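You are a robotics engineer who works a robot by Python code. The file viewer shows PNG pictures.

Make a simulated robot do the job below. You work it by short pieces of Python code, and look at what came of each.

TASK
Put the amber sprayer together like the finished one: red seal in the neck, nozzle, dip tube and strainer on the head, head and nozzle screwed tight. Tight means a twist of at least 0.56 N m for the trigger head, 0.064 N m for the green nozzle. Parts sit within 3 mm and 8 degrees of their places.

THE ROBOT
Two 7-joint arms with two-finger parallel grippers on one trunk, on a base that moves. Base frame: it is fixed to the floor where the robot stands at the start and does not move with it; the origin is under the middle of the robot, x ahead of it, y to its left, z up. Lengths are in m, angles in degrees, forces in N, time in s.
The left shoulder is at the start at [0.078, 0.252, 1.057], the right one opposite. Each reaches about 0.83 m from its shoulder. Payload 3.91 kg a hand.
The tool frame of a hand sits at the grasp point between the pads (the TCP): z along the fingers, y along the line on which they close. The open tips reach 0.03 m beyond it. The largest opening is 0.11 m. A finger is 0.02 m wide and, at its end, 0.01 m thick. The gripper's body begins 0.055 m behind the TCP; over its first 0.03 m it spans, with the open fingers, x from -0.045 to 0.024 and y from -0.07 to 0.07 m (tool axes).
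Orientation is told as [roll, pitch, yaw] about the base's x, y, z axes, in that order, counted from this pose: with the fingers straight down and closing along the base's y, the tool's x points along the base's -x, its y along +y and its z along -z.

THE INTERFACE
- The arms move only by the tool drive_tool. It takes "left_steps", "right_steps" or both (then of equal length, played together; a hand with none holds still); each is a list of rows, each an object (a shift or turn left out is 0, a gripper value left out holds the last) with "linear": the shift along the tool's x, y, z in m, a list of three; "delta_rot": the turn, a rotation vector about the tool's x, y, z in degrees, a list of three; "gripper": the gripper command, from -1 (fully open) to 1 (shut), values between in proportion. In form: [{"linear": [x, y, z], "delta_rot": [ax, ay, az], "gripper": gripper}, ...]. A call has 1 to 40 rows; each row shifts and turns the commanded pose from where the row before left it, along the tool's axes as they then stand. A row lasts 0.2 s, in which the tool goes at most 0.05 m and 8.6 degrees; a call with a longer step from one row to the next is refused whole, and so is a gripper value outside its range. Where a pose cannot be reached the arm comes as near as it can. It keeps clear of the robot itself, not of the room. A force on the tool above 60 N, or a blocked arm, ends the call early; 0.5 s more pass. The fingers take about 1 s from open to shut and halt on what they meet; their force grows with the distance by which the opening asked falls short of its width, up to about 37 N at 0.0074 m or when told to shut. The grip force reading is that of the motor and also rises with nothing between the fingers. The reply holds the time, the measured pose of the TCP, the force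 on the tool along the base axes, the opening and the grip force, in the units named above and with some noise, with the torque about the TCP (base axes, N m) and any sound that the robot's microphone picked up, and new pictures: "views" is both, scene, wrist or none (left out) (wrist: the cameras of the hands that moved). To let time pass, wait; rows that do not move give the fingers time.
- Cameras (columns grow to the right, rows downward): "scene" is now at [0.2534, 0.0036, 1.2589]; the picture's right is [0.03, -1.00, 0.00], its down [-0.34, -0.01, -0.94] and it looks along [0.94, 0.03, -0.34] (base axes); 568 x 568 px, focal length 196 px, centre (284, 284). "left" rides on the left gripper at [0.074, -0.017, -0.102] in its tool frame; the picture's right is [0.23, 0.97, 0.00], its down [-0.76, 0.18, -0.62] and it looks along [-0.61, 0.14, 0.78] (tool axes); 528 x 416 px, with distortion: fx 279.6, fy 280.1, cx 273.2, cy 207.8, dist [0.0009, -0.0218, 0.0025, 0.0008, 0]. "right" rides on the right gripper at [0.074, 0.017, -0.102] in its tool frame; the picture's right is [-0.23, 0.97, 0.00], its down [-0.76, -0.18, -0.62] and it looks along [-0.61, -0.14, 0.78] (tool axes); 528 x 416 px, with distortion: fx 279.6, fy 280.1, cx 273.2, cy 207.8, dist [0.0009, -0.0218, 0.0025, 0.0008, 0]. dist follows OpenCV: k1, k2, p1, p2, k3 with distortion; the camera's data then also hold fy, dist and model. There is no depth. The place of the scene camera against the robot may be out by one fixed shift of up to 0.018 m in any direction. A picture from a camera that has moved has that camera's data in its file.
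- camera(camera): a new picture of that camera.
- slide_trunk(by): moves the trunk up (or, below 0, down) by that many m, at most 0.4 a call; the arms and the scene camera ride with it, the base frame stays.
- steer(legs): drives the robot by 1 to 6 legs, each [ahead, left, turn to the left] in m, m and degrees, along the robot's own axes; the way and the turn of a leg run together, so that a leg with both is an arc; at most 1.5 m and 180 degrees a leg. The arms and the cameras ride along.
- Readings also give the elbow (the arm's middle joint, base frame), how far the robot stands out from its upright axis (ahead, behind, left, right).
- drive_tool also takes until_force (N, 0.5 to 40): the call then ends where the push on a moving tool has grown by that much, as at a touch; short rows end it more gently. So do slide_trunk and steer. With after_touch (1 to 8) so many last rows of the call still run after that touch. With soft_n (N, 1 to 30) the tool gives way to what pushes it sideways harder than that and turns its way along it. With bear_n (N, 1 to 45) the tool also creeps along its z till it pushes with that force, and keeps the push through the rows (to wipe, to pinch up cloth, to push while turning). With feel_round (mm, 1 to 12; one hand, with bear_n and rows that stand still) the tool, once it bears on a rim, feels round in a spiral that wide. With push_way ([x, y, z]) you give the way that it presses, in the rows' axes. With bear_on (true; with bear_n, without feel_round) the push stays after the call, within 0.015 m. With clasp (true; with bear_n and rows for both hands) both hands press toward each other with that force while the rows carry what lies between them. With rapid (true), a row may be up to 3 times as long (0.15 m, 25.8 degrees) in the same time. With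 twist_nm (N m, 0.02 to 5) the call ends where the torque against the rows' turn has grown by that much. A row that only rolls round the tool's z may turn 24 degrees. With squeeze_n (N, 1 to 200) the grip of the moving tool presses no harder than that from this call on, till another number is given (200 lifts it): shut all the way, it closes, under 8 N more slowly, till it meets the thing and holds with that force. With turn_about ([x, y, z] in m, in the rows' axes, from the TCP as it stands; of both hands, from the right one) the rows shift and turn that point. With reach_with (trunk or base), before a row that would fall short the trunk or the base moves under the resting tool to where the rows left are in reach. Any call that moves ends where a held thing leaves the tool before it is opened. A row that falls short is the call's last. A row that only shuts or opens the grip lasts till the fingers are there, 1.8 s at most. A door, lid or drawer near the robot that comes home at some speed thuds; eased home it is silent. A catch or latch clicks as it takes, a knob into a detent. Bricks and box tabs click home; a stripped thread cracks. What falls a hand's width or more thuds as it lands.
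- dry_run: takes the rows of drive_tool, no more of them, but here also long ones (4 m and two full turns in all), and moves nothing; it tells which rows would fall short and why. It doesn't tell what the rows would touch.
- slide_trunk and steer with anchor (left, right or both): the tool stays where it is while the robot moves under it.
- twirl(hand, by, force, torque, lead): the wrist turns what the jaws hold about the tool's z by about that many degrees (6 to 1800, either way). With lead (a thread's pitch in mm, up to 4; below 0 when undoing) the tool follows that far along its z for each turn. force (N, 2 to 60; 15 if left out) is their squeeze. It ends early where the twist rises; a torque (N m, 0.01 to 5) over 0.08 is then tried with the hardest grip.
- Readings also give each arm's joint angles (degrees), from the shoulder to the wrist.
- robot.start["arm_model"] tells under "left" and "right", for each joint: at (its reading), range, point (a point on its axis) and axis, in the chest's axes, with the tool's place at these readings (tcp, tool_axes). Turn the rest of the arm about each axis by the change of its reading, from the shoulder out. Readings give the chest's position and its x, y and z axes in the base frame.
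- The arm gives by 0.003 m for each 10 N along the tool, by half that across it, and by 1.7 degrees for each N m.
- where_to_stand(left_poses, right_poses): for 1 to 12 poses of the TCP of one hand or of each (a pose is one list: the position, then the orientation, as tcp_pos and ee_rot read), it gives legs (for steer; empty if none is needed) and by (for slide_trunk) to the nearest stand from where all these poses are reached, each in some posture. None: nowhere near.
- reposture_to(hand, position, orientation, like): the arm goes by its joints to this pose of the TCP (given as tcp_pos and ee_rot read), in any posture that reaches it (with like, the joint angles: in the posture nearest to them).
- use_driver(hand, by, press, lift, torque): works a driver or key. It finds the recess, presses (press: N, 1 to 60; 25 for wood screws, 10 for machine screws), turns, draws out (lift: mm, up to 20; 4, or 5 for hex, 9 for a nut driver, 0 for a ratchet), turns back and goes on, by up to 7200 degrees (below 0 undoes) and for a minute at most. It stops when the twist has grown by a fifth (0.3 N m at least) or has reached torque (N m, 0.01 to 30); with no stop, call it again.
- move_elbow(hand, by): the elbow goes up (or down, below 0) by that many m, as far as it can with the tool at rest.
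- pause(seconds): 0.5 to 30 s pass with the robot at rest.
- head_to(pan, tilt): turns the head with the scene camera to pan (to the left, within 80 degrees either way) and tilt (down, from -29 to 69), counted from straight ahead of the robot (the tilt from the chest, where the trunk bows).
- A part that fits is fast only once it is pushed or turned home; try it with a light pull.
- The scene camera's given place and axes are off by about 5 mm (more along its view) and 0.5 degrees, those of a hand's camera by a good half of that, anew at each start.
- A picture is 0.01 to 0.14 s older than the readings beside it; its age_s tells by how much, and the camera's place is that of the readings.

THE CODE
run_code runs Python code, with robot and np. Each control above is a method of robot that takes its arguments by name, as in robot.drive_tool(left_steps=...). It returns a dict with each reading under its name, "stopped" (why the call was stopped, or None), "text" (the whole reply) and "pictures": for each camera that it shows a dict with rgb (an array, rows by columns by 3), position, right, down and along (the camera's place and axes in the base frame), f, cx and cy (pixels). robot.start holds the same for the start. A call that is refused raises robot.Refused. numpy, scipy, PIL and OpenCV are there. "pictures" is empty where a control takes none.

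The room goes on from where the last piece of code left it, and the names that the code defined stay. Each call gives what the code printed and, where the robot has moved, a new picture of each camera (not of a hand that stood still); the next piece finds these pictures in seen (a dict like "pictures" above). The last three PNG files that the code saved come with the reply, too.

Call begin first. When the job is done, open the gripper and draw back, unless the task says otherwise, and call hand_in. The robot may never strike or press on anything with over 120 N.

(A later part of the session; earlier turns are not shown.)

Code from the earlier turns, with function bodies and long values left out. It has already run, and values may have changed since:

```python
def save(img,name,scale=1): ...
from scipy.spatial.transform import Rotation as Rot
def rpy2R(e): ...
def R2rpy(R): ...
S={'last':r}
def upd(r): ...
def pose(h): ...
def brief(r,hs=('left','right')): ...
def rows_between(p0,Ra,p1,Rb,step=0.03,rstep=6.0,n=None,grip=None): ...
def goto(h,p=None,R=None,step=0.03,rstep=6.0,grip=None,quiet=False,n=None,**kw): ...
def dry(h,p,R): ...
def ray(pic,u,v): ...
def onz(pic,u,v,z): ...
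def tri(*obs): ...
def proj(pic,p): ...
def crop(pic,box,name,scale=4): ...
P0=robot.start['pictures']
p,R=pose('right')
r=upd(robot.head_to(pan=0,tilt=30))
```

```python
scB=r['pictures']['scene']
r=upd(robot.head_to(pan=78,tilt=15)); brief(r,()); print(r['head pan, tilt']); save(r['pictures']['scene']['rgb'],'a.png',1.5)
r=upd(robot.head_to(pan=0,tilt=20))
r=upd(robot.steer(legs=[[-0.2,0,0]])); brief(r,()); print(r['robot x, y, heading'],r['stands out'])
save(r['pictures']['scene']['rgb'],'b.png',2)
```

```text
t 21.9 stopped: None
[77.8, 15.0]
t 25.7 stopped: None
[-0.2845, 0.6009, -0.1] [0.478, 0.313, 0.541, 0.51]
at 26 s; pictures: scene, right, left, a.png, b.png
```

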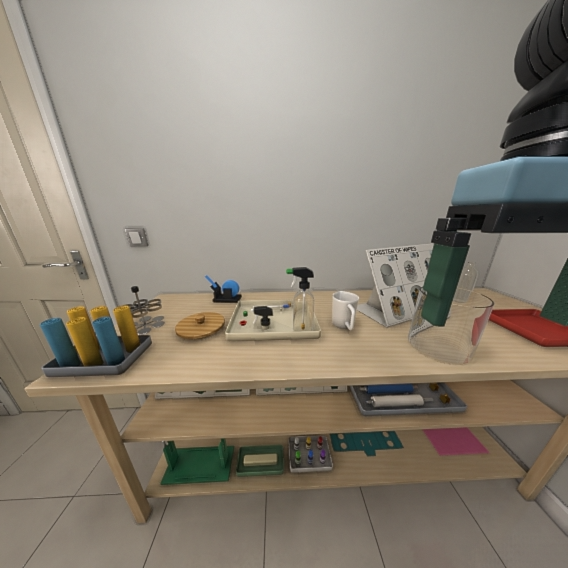

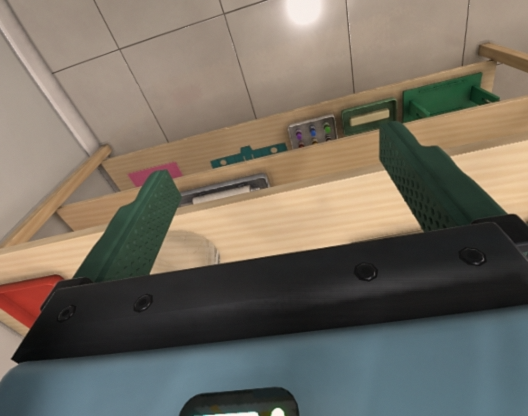

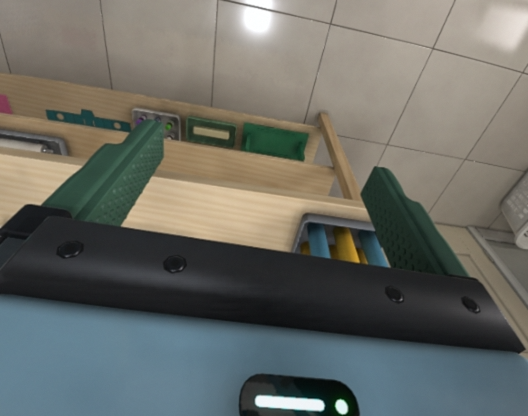

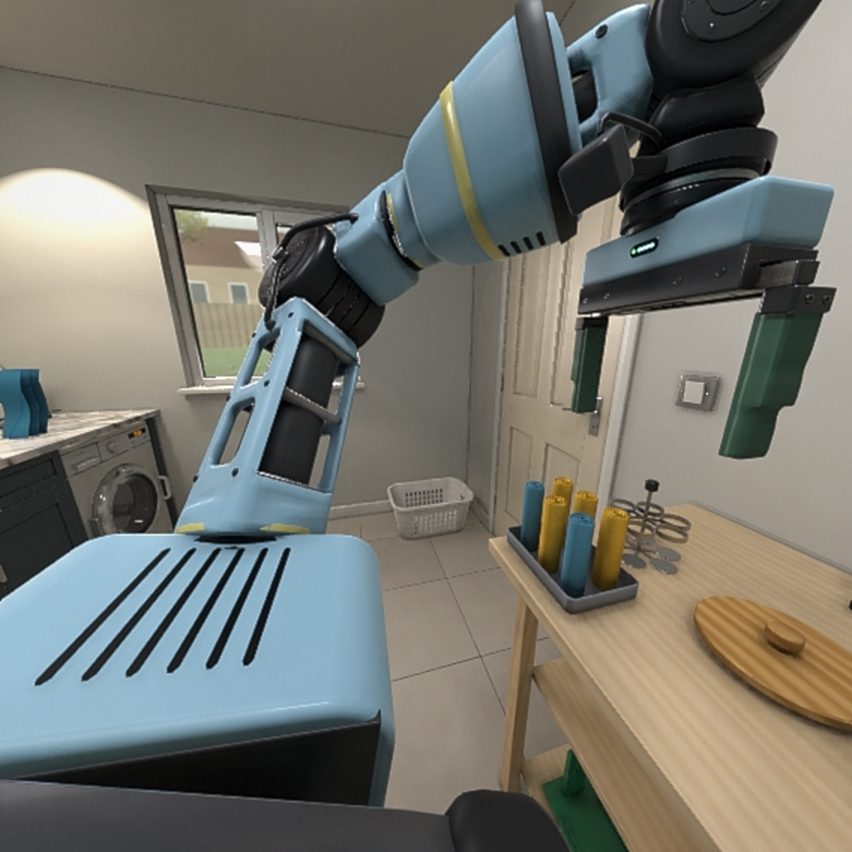

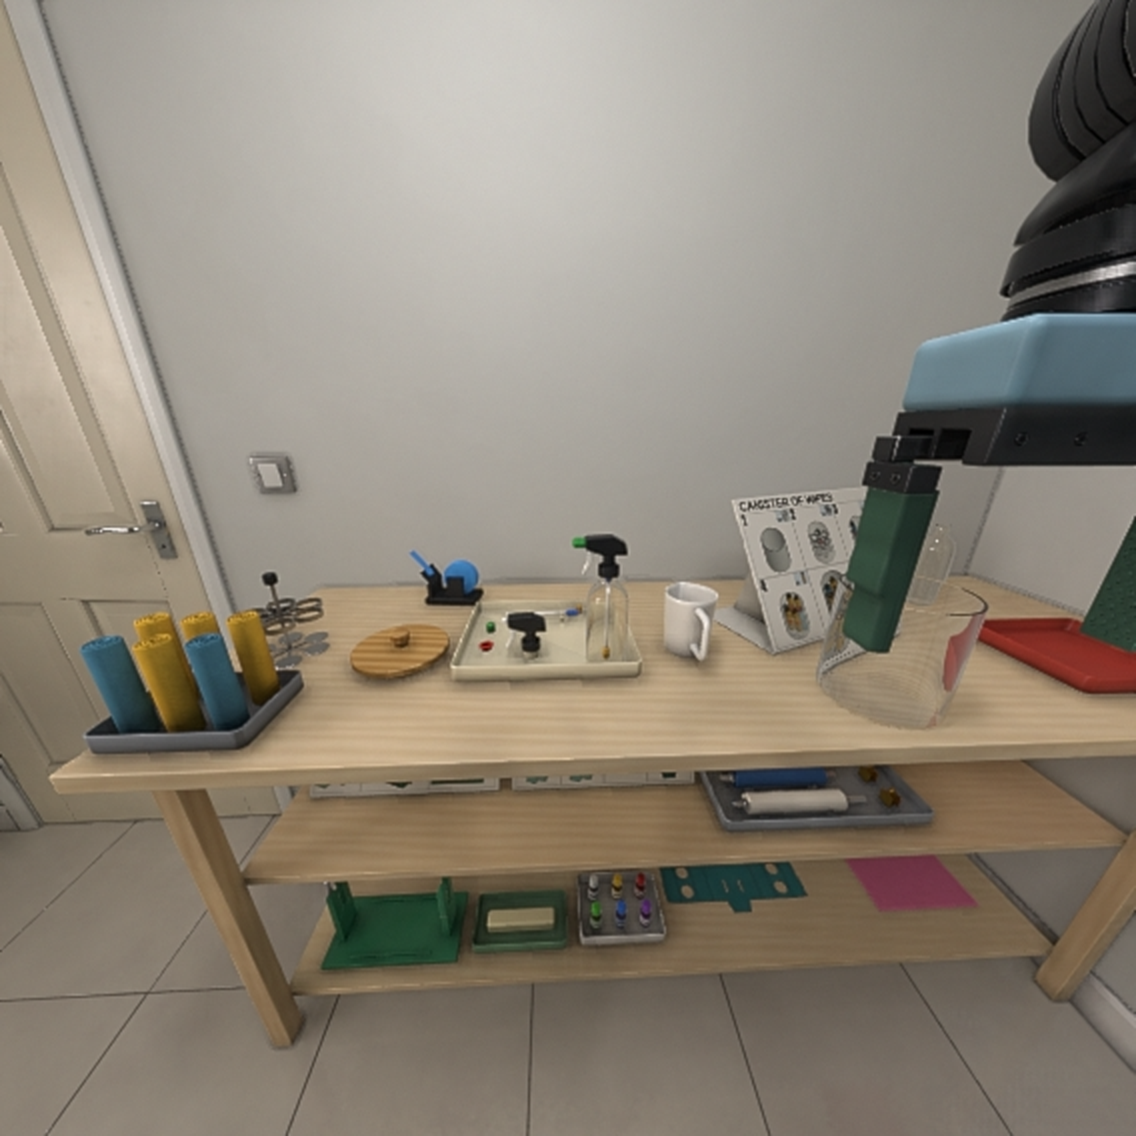

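```python
scC=r['pictures']['scene']
r=upd(robot.steer(legs=[[0,0,90]])); brief(r,()); print(r['robot x, y, heading'])
save(r['pictures']['scene']['rgb'],'a.png',1.5)
r=upd(robot.steer(legs=[[0,0,70]])); brief(r,()); print(r['robot x, y, heading'])
save(r['pictures']['scene']['rgb'],'b.png',2)
```

```text
t 29.8 stopped: None
[-0.2823, 0.6021, 89.3]
t 33.0 stopped: None
[-0.2837, 0.6011, 159.1]
at 33 s; pictures: scene, right, left, a.png, b.png
```

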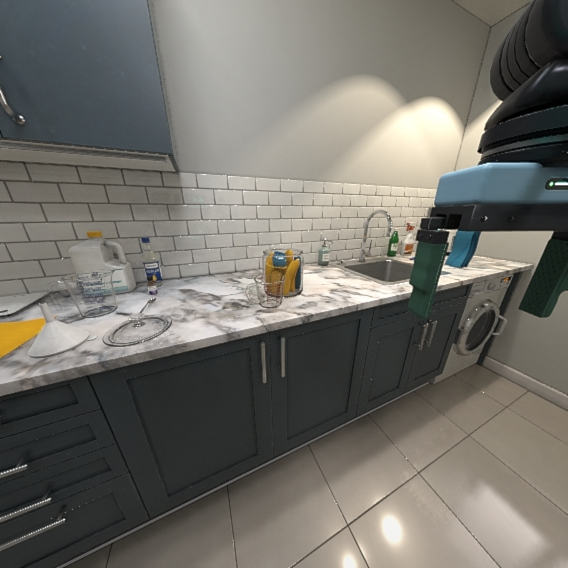

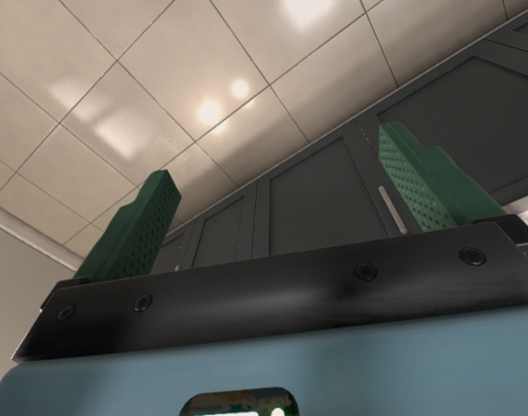

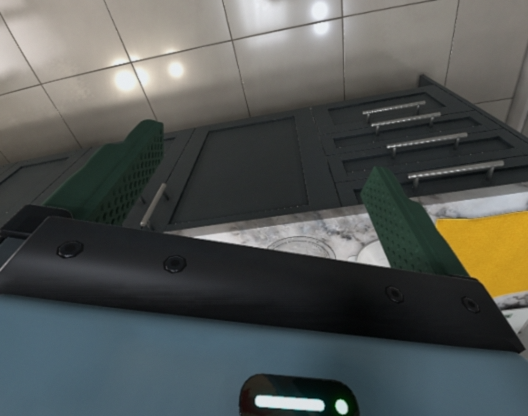

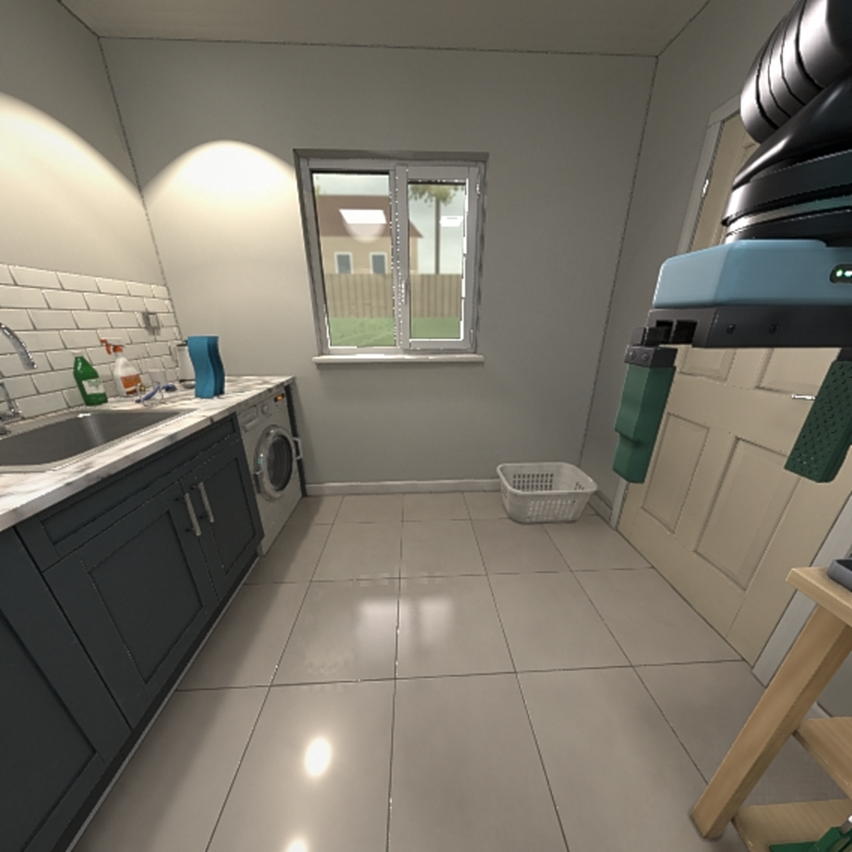

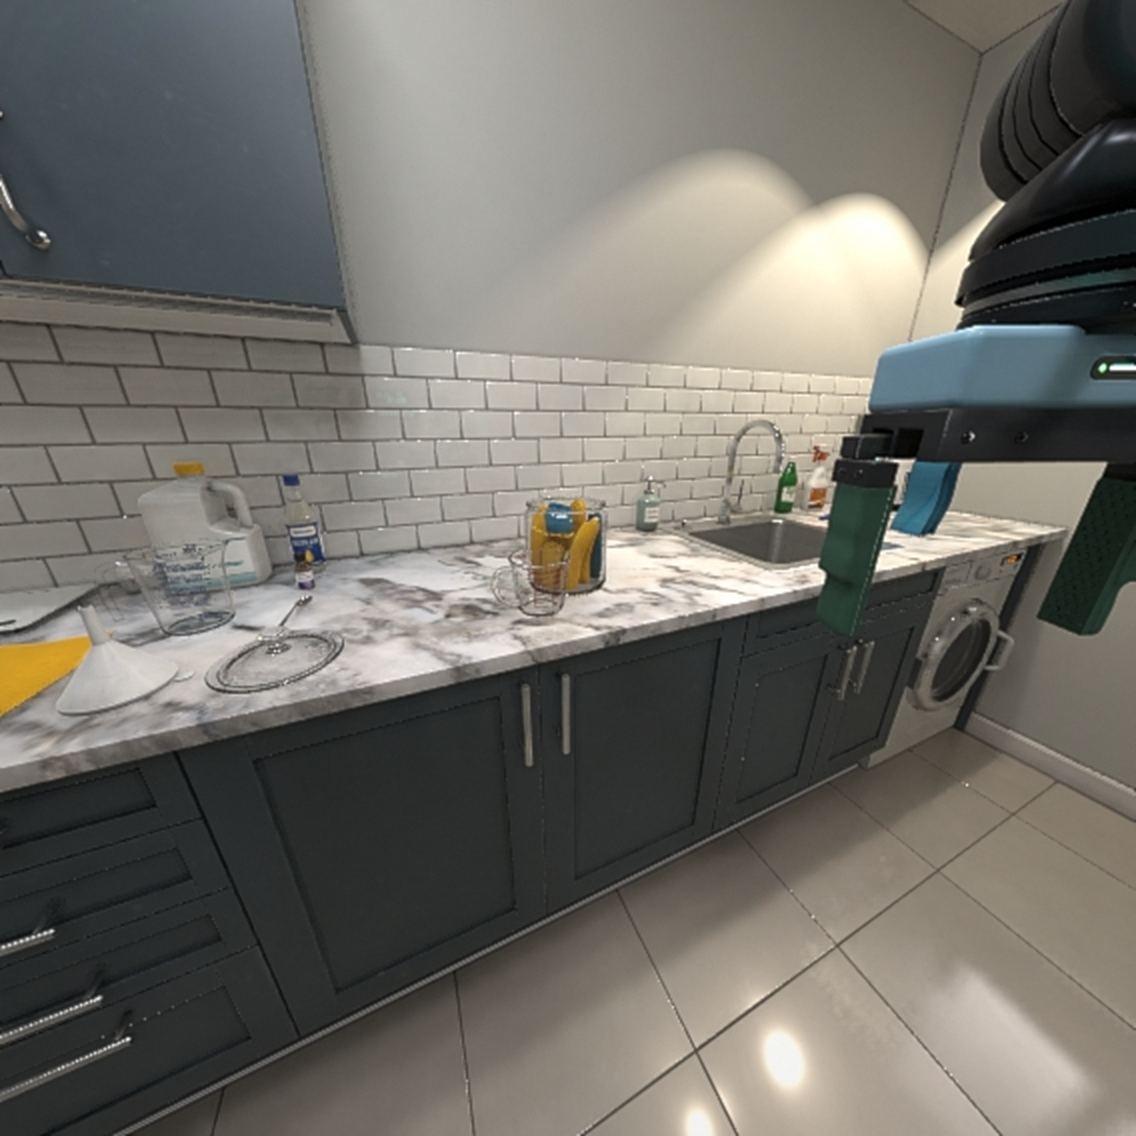

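```python
scD=r['pictures']['scene']
r=upd(robot.head_to(pan=55,tilt=15)); brief(r,()); print(r['head pan, tilt']); save(r['pictures']['scene']['rgb'],'a.png',2)
scE=r['pictures']['scene']
```

```text
t 34.7 stopped: None
[55.1, 14.9]
at 35 s; pictures: scene, a.png
```

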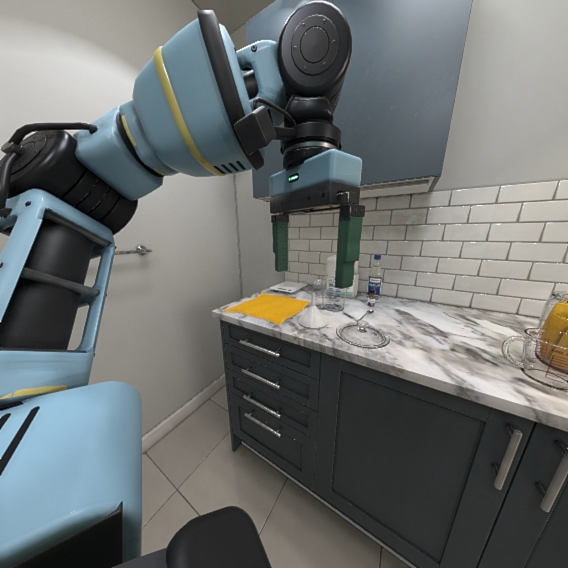

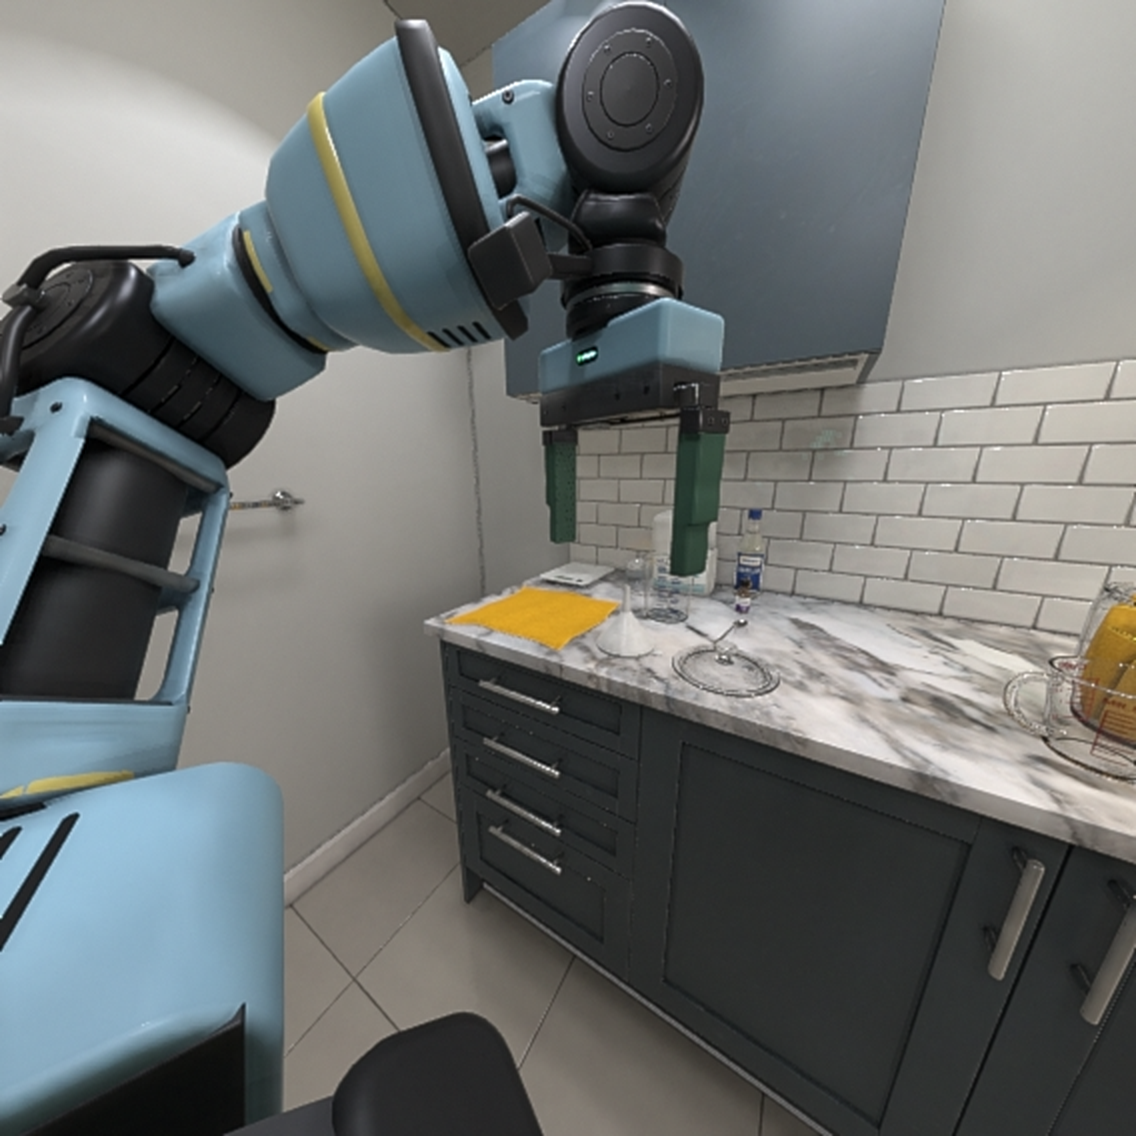

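```python
crop(P0['scene'],(345,265,415,345),'a.png',10)
crop(scB,(215,235,345,350),'b.png',8)
r=upd(robot.head_to(pan=-25,tilt=15)); brief(r,()); print(r['head pan, tilt']); save(r['pictures']['scene']['rgb'],'c.png',2)
```

```text
t 36.6 stopped: None
[-25.1, 15.0]
at 37 s; pictures: scene, a.png, b.png, c.png
```

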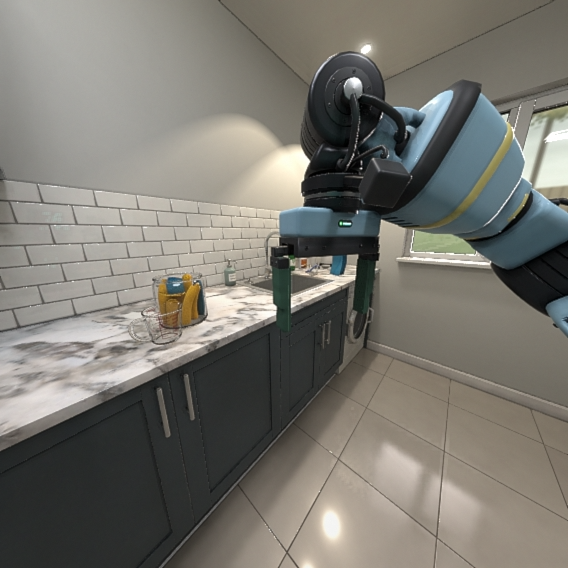

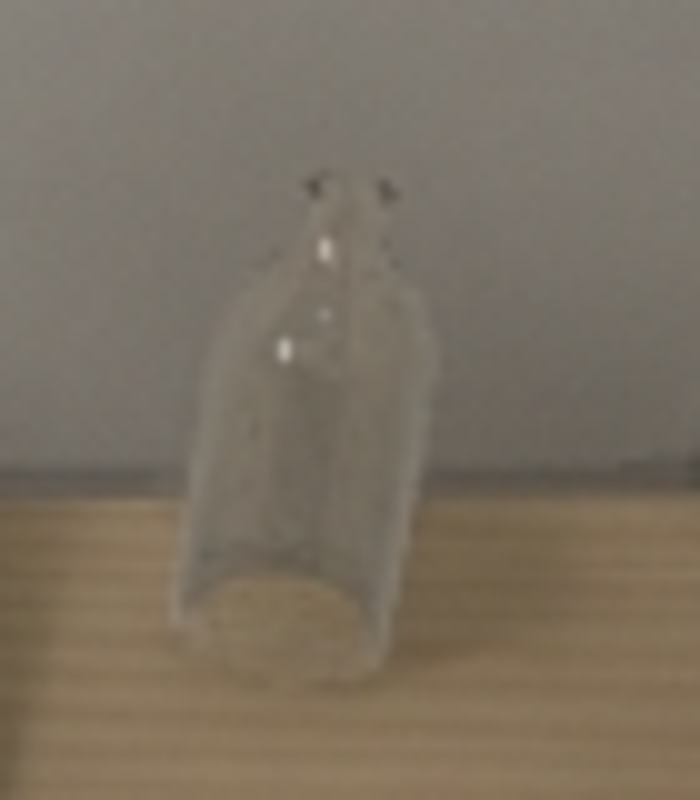

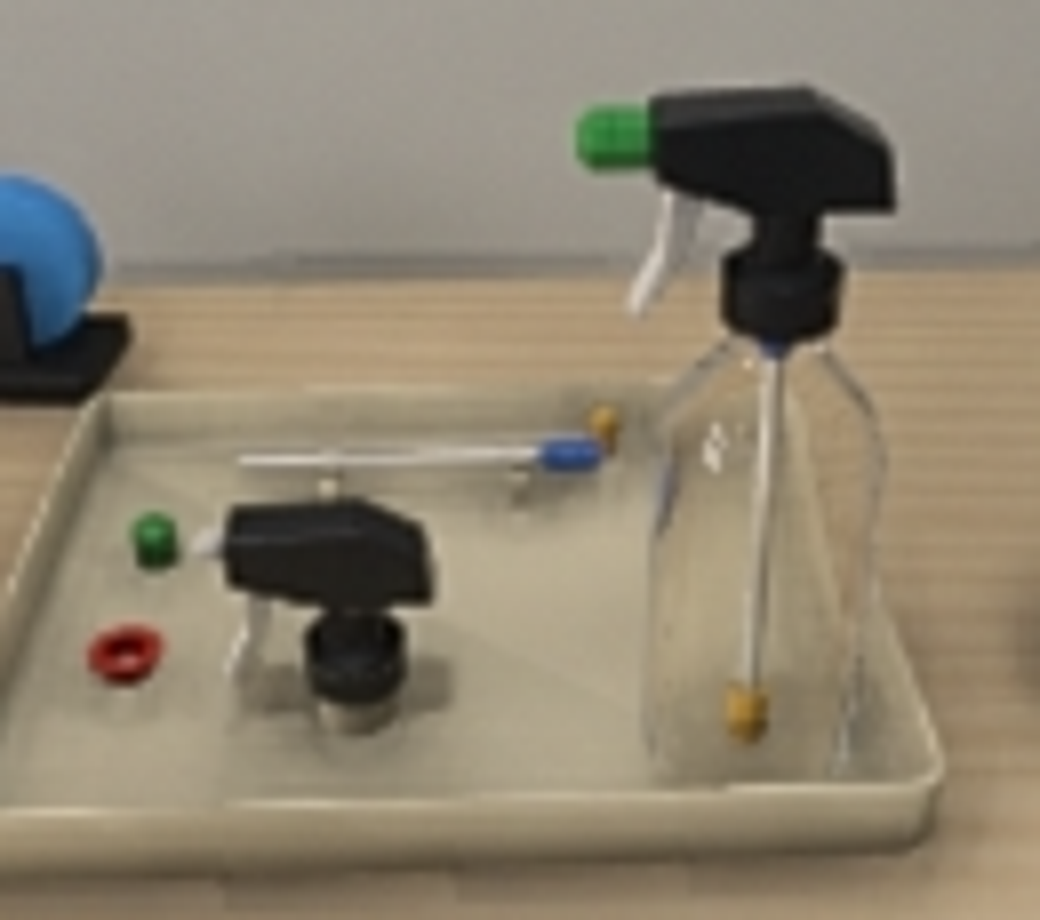

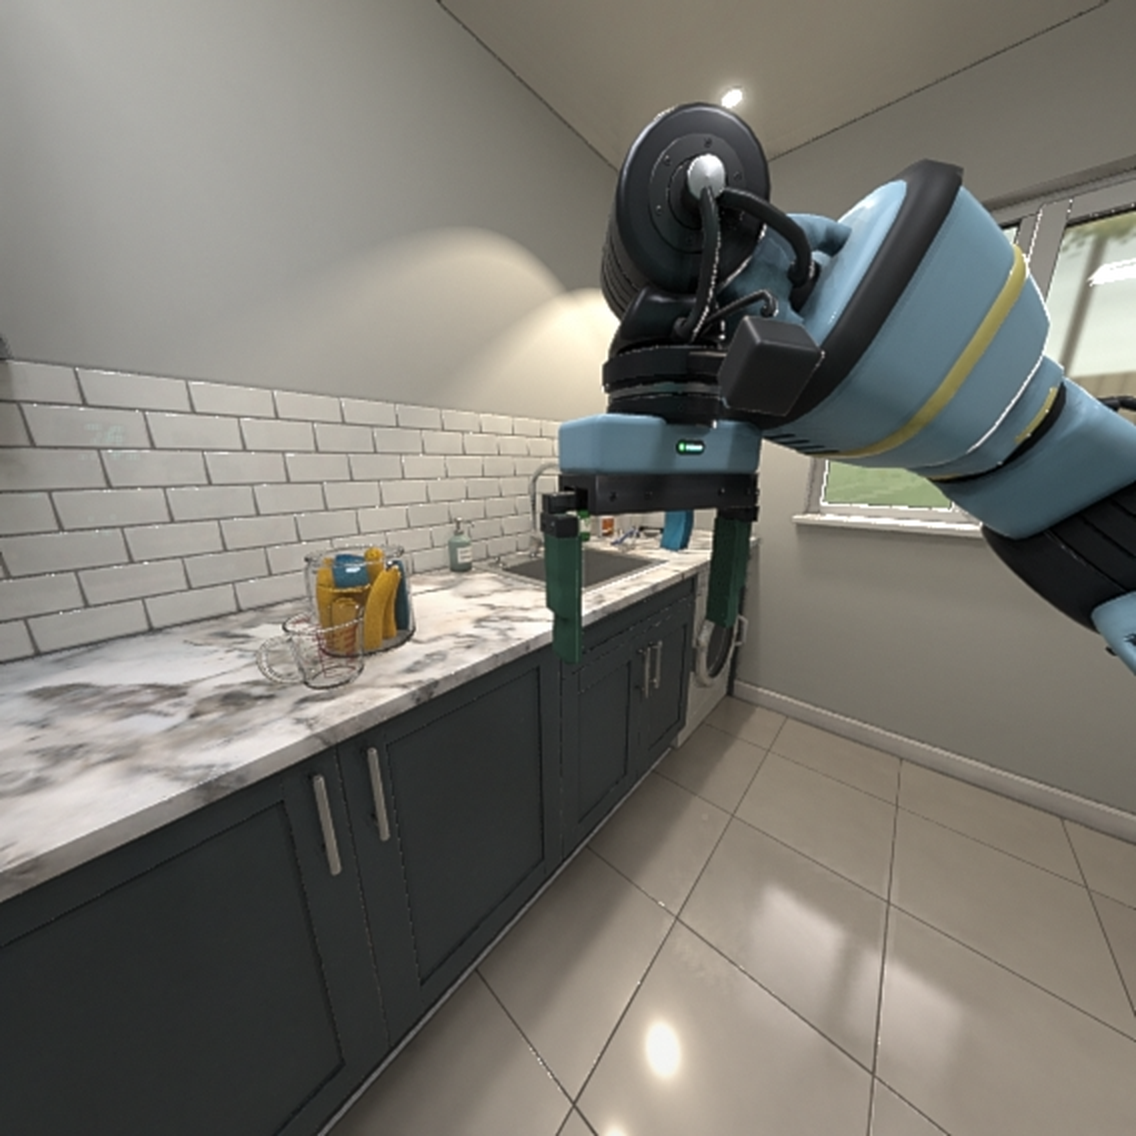

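```python
b=onz(P0['scene'],373.5,329,0.875); print('bare',b)
o,d=ray(P0['scene'],380,283); t=(b[0]-o[0])/d[0]; print(o+t*d)
print(onz(P0['scene'],362.5,327,0.875),onz(P0['scene'],384,329,0.875))
b=onz(scB,308,328,0.878); print('fin',b)
o,d=ray(scB,313,266); t=(b[0]-o[0])/d[0]; print(o+t*d)
print(onz(scB,296,328,0.878),onz(scB,321,328,0.878))
r=upd(robot.head_to(pan=10,tilt=15))
r=upd(robot.steer(legs=[[0,0,-50],[0.8,-0.15,0],[0,0,35]])); brief(r,()); print(r['robot x, y, heading'])
save(r['pictures']['scene']['rgb'],'a.png',2)
```

```text
bare [ 0.8539 -0.2916  0.875 ]
[ 0.8539 -0.2857  1.0466]
[ 0.8656 -0.2574  0.875 ] [ 0.8551 -0.3285  0.875 ]
fin [0.5594 0.5373 0.878 ]
[0.5594 0.5374 1.0583]
[0.5594 0.5691 0.878 ] [0.5593 0.5028 0.878 ]
t 46.2 stopped: None
[-0.4043, 1.4171, 143.7]
at 46 s; pictures: scene, right, left, a.png
```

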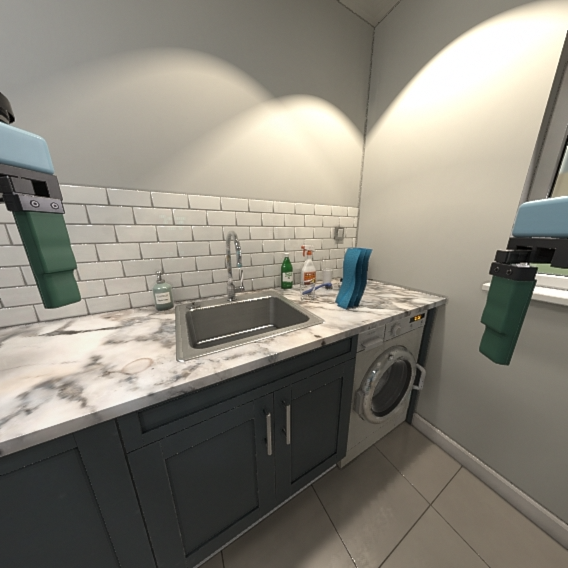

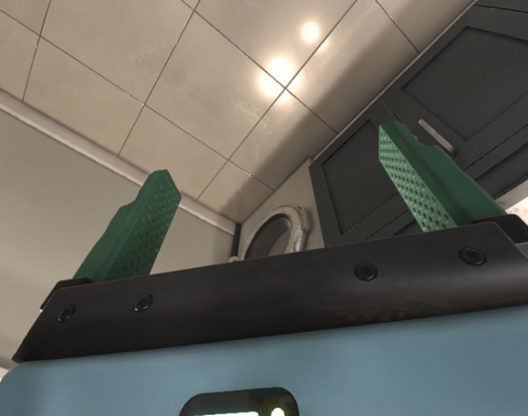

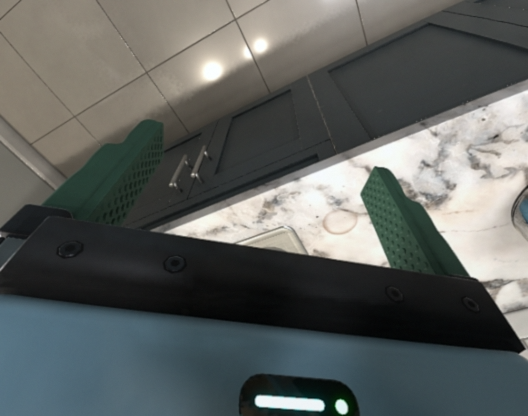

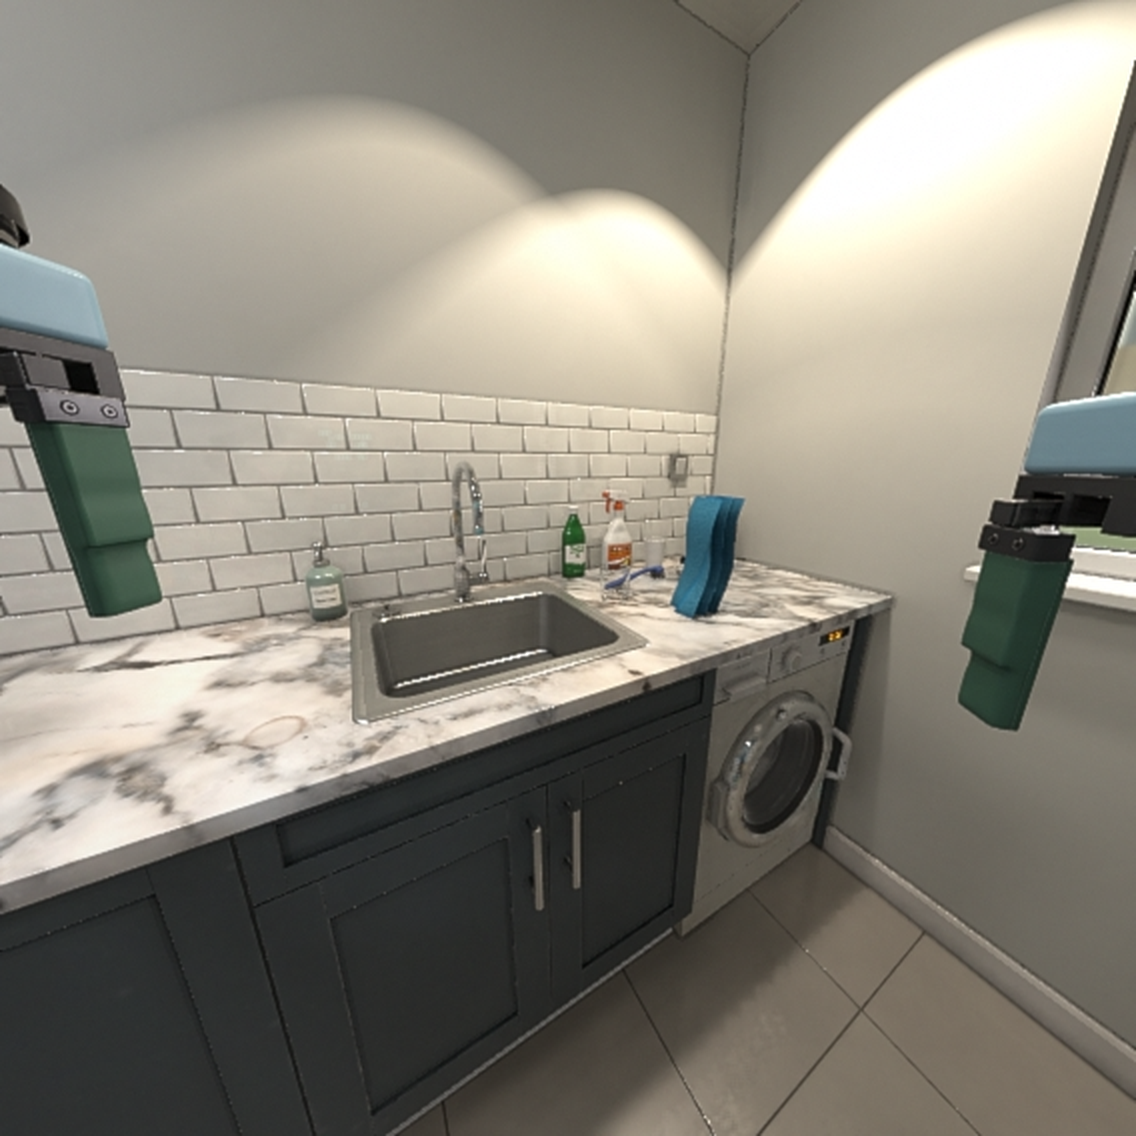

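```python
def base(): return np.array(S['last']['robot x, y, heading'],float)
def drive_to(x,y):
    b=base(); a=np.radians(b[2]); d=np.array([x-b[0],y-b[1]])
    return [float(np.cos(a)*d[0]+np.sin(a)*d[1]),float(-np.sin(a)*d[0]+np.cos(a)*d[1]),0]
r=upd(robot.steer(legs=[[0,0,-143.7]])); brief(r,()); print(base())
r=upd(robot.steer(legs=[drive_to(-0.25,0.62)])); brief(r,()); print(base())
r=upd(robot.steer(legs=[[0,0,-base()[2]]])); print(base())
r=upd(robot.head_to(pan=0,tilt=35)); brief(r)
```

```text
t 52.4 stopped: None
[-0.3991  1.4161 -0.7   ]
t 60.0 stopped: None
[-0.2593  0.5972 -1.2   ]
[-0.2611  0.6018  0.2   ]
t 62.1 stopped: None
  left [0.114, 0.8881, 1.2297] [0.0, 0.1, -0.1] F [0.2, -0.1, -0.3] M [-0.01, 0.0, 0.0] w 0.11 ff 0.0 q [23.4, 137.8, 46.5, 97.0, 143.5, -106.2, 39.9]
  right [0.1721, 0.3998, 1.1801] [0.0, 0.0, -0.1] F [-0.4, 0.2, -0.1] M [-0.04, 0.01, -0.01] w 0.1103 ff 0.0 q [158.0, 39.0, -81.5, 95.7, -56.5, 115.7, -113.1]
at 62 s; pictures: scene, right, left
```

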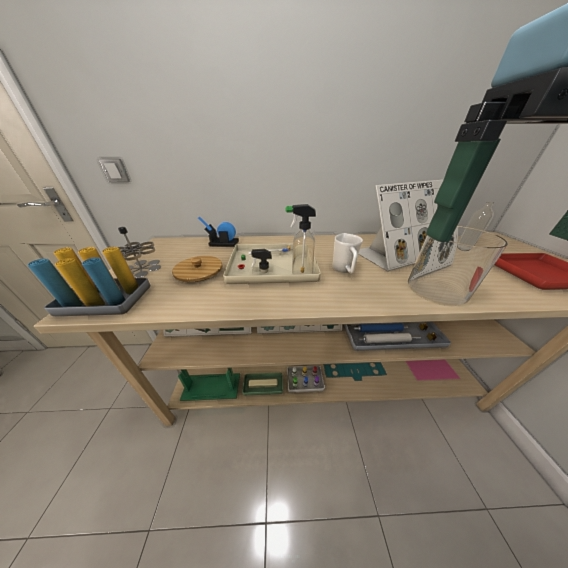

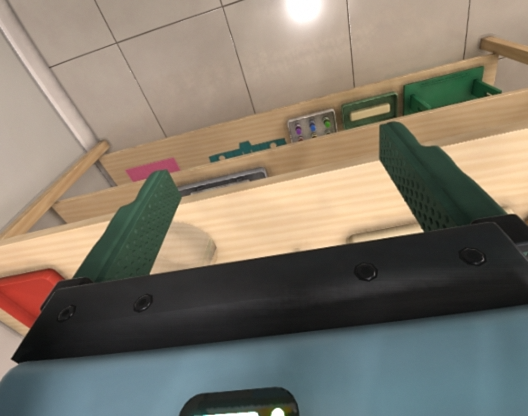

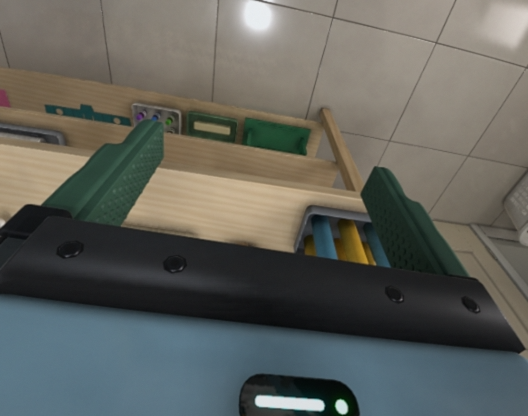

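```python
AM=robot.start['arm_model']
def fk_chest(h,q,allp=False):
    m=AM[h];T=np.eye(4);pts=[];axs=[]
    for i in range(7):
        a=np.array(m['axis'][i]);a=a/np.linalg.norm(a);p=np.array(m['point'][i])
        pts.append(T[:3,:3]@p+T[:3,3]);axs.append(T[:3,:3]@a)
        Ri=Rot.from_rotvec(a*np.radians(q[i]-m['at'][i])).as_matrix()
        Ti=np.eye(4);Ti[:3,:3]=Ri;Ti[:3,3]=p-Ri@p;T=T@Ti
    p=T[:3,:3]@np.array(m['tcp'])+T[:3,3];R=T[:3,:3]@np.array(m['tool_axes']).T
    return (p,R,np.array(pts),np.array(axs)) if allp else (p,R)
def chest():
    r=S['last'];return np.array(r['chest position']),np.array(r['chest axes']).T
def fk(h,q,ch=None):
    c,C=ch or chest();p,R,pts,axs=fk_chest(h,q,True);return c+C@p,C@R,pts@C.T+c,axs@C.T
for h in('left','right'):
    p,R,pts,_=fk(h,S['last'][h+'_joint angles']);print(p,R2rpy(R),S['last'][h+'_tcp_pos'],S['last'][h+'_ee_rot']);print(pts)
r=upd(robot.slide_trunk(by=0.12)); brief(r); print(r['chest position'],r['chest axes'],r['trunk travel left (down, up)'],r['stands out'])
```

```text
[0.1139 0.8897 1.2301] [-0.062   0.0343 -0.035 ] [0.114, 0.8881, 1.2297] [0.0, 0.1, -0.1]
[[-0.1809  0.7838  1.0566]
 [-0.1809  0.8538  1.0566]
 [-0.169   0.9209  1.1296]
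 [-0.1186  1.0612  1.3112]
 [-0.0399  1.0186  1.3618]
 [ 0.1139  0.8898  1.4201]
 [ 0.1139  0.8898  1.3651]]
[0.1715 0.4009 1.1793] [ 0.0578  0.0535 -0.2378] [0.1721, 0.3998, 1.1801] [0.0, 0.0, -0.1]
[[-0.1813  0.4198  1.0566]
 [-0.1814  0.3498  1.0566]
 [-0.1183  0.2869  1.1016]
 [ 0.0418  0.1632  1.2211]
 [ 0.097   0.2279  1.2786]
 [ 0.1717  0.4007  1.3693]
 [ 0.1717  0.4007  1.3143]]
t 64.1 stopped: None
  left [0.1132, 0.8871, 1.3488] [0.0, 0.2, -0.1] F [0.5, 1.5, 0.3] M [0.01, 0.0, 0.0] w 0.11 ff 0.2 q [12.9, 142.6, 40.5, 93.1, 144.9, -102.9, 34.2]
  right [0.1718, 0.3998, 1.298] [0.0, 0.2, -0.2] F [0.0, -0.7, 0.6] M [-0.05, 0.01, 0.0] w 0.1103 ff 0.1 q [147.2, 37.1, -83.7, 90.8, -59.1, 115.3, -117.4]
[-0.2247, 0.6, 1.1859] [[0.9245, -0.001, -0.3811], [0.0011, 1.0, 0.0], [0.3811, -0.0004, 0.9245]] [-0.439, 0.075] [0.482, 0.28, 0.52, 0.5]
at 64 s; pictures: scene, right, left
```

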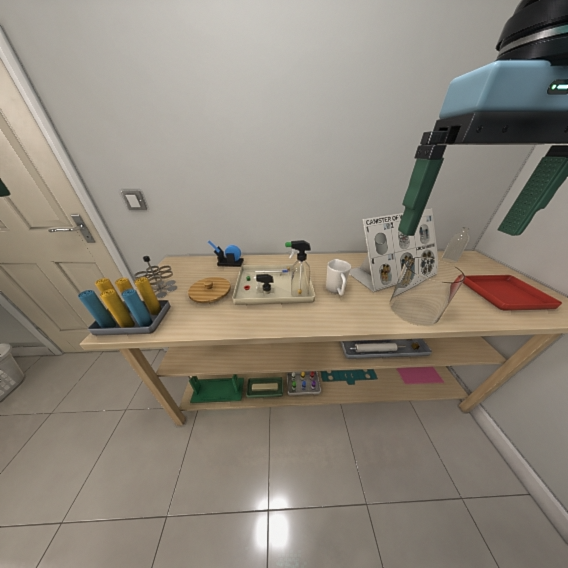

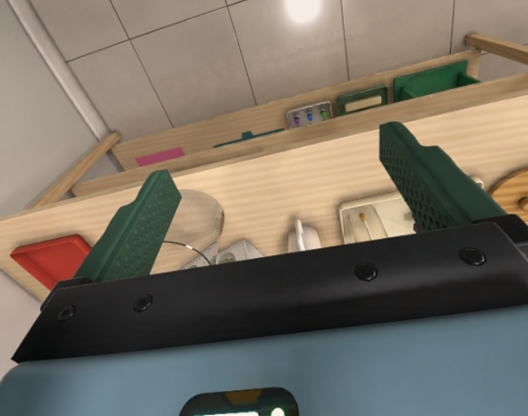

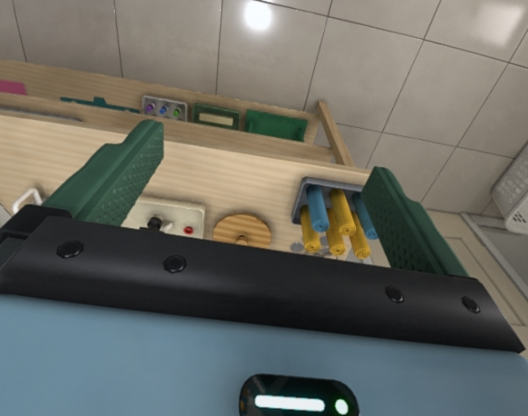

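```python
from scipy.optimize import least_squares
LIM={h:np.array(AM[h]['range']) for h in AM}
def ikerr(h,q,p,R,ch):
    pp,RR,pts,axs=fk(h,q,ch)
    e=np.r_[p-pp,0.3*Rot.from_matrix(R@RR.T).as_rotvec()]
    J=np.vstack([np.cross(axs,pp-pts).T,0.3*axs.T])
    return e,J,pts
def ik(h,p,R,q0,ch=None,iters=60,center=0.0):
    ch=ch or chest();q=np.array(q0,float);L=LIM[h];mid=L.mean(1);half=(L[:,1]-L[:,0])/2
    for it in range(iters):
        e,J,pts=ikerr(h,q,p,R,ch)
        Jp=J.T@np.linalg.inv(J@J.T+1e-4*np.eye(6))
        dq=Jp@e
        if center and it<iters-8:
            z=-center*((q-mid)/half)**3
            dq+=(np.eye(7)-Jp@J)@z
        n=np.abs(dq).max()
        if n>0.35:dq*=0.35/n
        q=np.clip(q+np.degrees(dq),L[:,0],L[:,1])
        if not center and np.linalg.norm(e)<1e-5:break
    e,J,pts=ikerr(h,q,p,R,ch)
    return q,np.linalg.norm(e),pts
def margin(h,q): L=LIM[h];return float(np.min(np.minimum(q-L[:,0],L[:,1]-q)))
def iks(h,p,R,n=25,ch=None,show=6,seed=0):
    rng=np.random.default_rng(seed);L=LIM[h];out=[]
    p=np.array(p,float);R=np.array(R,float);R=rpy2R(R) if R.shape==(3,) else R
    for i in range(n):
        q,e,pts=ik(h,p,R,rng.uniform(L[:,0],L[:,1]),ch,center=0.3)
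        if e<1e-3 and not any(np.abs(q-o[1]).max()<15 for o in out): out.append((margin(h,q),q,pts[3]))
    out.sort(key=lambda o:-o[0])
    for o in out[:show]: print('  m%.0f'%o[0],np.round(o[1]),'elbow',np.round(o[2],2))
    return out
c,C=chest(); chN=(c+np.array([0.26,0,0]),C)
print('left');iks('left',[0.5,0.8,1.05],[0,0,0],ch=chN)
print('right');iks('right',[0.5,0.45,1.15],[0,0,0],ch=chN)
print('left');iks('left',[0.6,0.75,0.9],[0,0,0],ch=chN)
print('right');iks('right',[0.6,0.65,0.9],[0,0,0],ch=chN);
```

```text
left
  m21 [ 120.   42.  -89.  101.  -83.   94. -120.] elbow [0.32 1.05 1.21]
  m16 [114.  41. -82. 101.  93. -99.  60.] elbow [0.32 1.05 1.19]
  m3 [-36. 144.  57. 101. 113. -74.  54.] elbow [0.3  1.03 1.31]
right
  m14 [ 130.   32.  -87.   93.  -74.  101. -117.] elbow [0.34 0.2  1.27]
  m10 [ 127.   32.  -82.   93.  103. -105.   63.] elbow [0.34 0.2  1.26]
left
  m34 [ 106.   22.  -96.   69.  -92.   81. -133.] elbow [0.37 0.95 1.14]
  m25 [ 96.  22. -77.  69.  74. -90.  45.] elbow [0.36 0.95 1.1 ]
right
  m10 [ 105.  -13.  -95.   33.  -92.   82. -134.] elbow [0.37 0.45 1.13]
  m9 [ 97. -14. -70.  33.  62. -90.  44.] elbow [0.36 0.45 1.1 ]
at 64 s; pictures: none, as the robot has not moved
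```

```python
def repo(h,p,R,like):
    R=np.array(R,float); e=R if R.shape==(3,) else R2rpy(R)
    r=upd(robot.reposture_to(hand=h,position=[float(x) for x in p],orientation=[float(x) for x in e],like=[float(x) for x in like])); brief(r,(h,)); return r
repo('left',[0.22,0.85,1.13],[0,0,0],[120,42,-89,101,-83,94,-120])
goto('right',[0.2,0.37,1.18],[0,0,0])
print(S['last']['chest position'],S['last']['stands out'])
```

```text
t 70.5 stopped: None
  left [0.2208, 0.8497, 1.1305] [0.3, 0.0, -0.3] F [0.8, -1.0, 1.1] M [0.03, 0.0, 0.04] w 0.11 ff 0.1 q [124.0, 47.8, -82.2, 101.9, -78.4, 104.8, -124.0]
t 71.9 stopped: None
  right [0.2003, 0.3695, 1.1804] [0.0, 0.1, -0.2] F [0.3, -0.6, -1.0] M [-0.01, -0.02, 0.0] w 0.1103 ff 0.3 q [138.8, 45.6, -92.6, 101.7, -68.0, 102.2, -121.8]
  >> right joints allow a turn about the tool's z of: [300.0, -50.0]
[-0.2262, 0.5992, 1.1884] [0.531, 0.28, 0.55, 0.537]
at 72 s; pictures: scene, right, left
```

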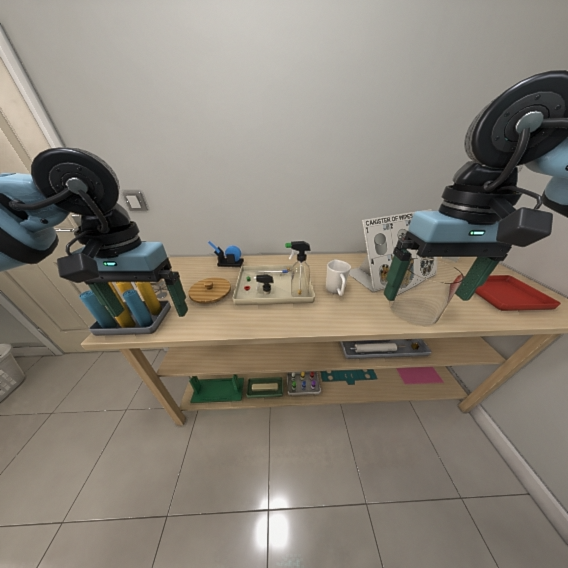

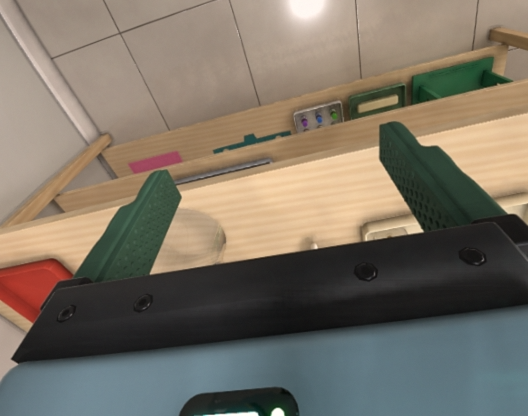

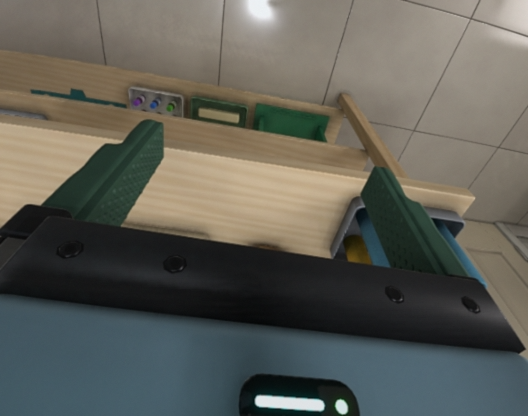

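```python
r=upd(robot.steer(legs=[drive_to(0.0,0.62)])); print(base())
r=upd(robot.head_to(pan=0,tilt=42))
goto('left',[0.62,0.75,1.10],[0,0,0])
r=robot.camera(camera='left'); L1=r['pictures']['left']; save(L1['rgb'],'a.png',2)
r=robot.camera(camera='scene'); sc1=r['pictures']['scene']; save(sc1['rgb'],'b.png',2)
```

```text
[-0.0029  0.6169 -0.1   ]
t 77.3 stopped: None
  left [0.6163, 0.7479, 1.101] [0.3, 0.1, -0.3] F [-0.2, -0.1, -0.8] M [0.03, -0.01, 0.01] w 0.11 ff 0.1 q [120.7, 15.2, -85.3, 56.6, -86.8, 100.7, -138.1]
  >> left joints allow a turn about the tool's z of: [30.0, -310.0]
at 77 s; pictures: scene, right, left, a.png, b.png
```

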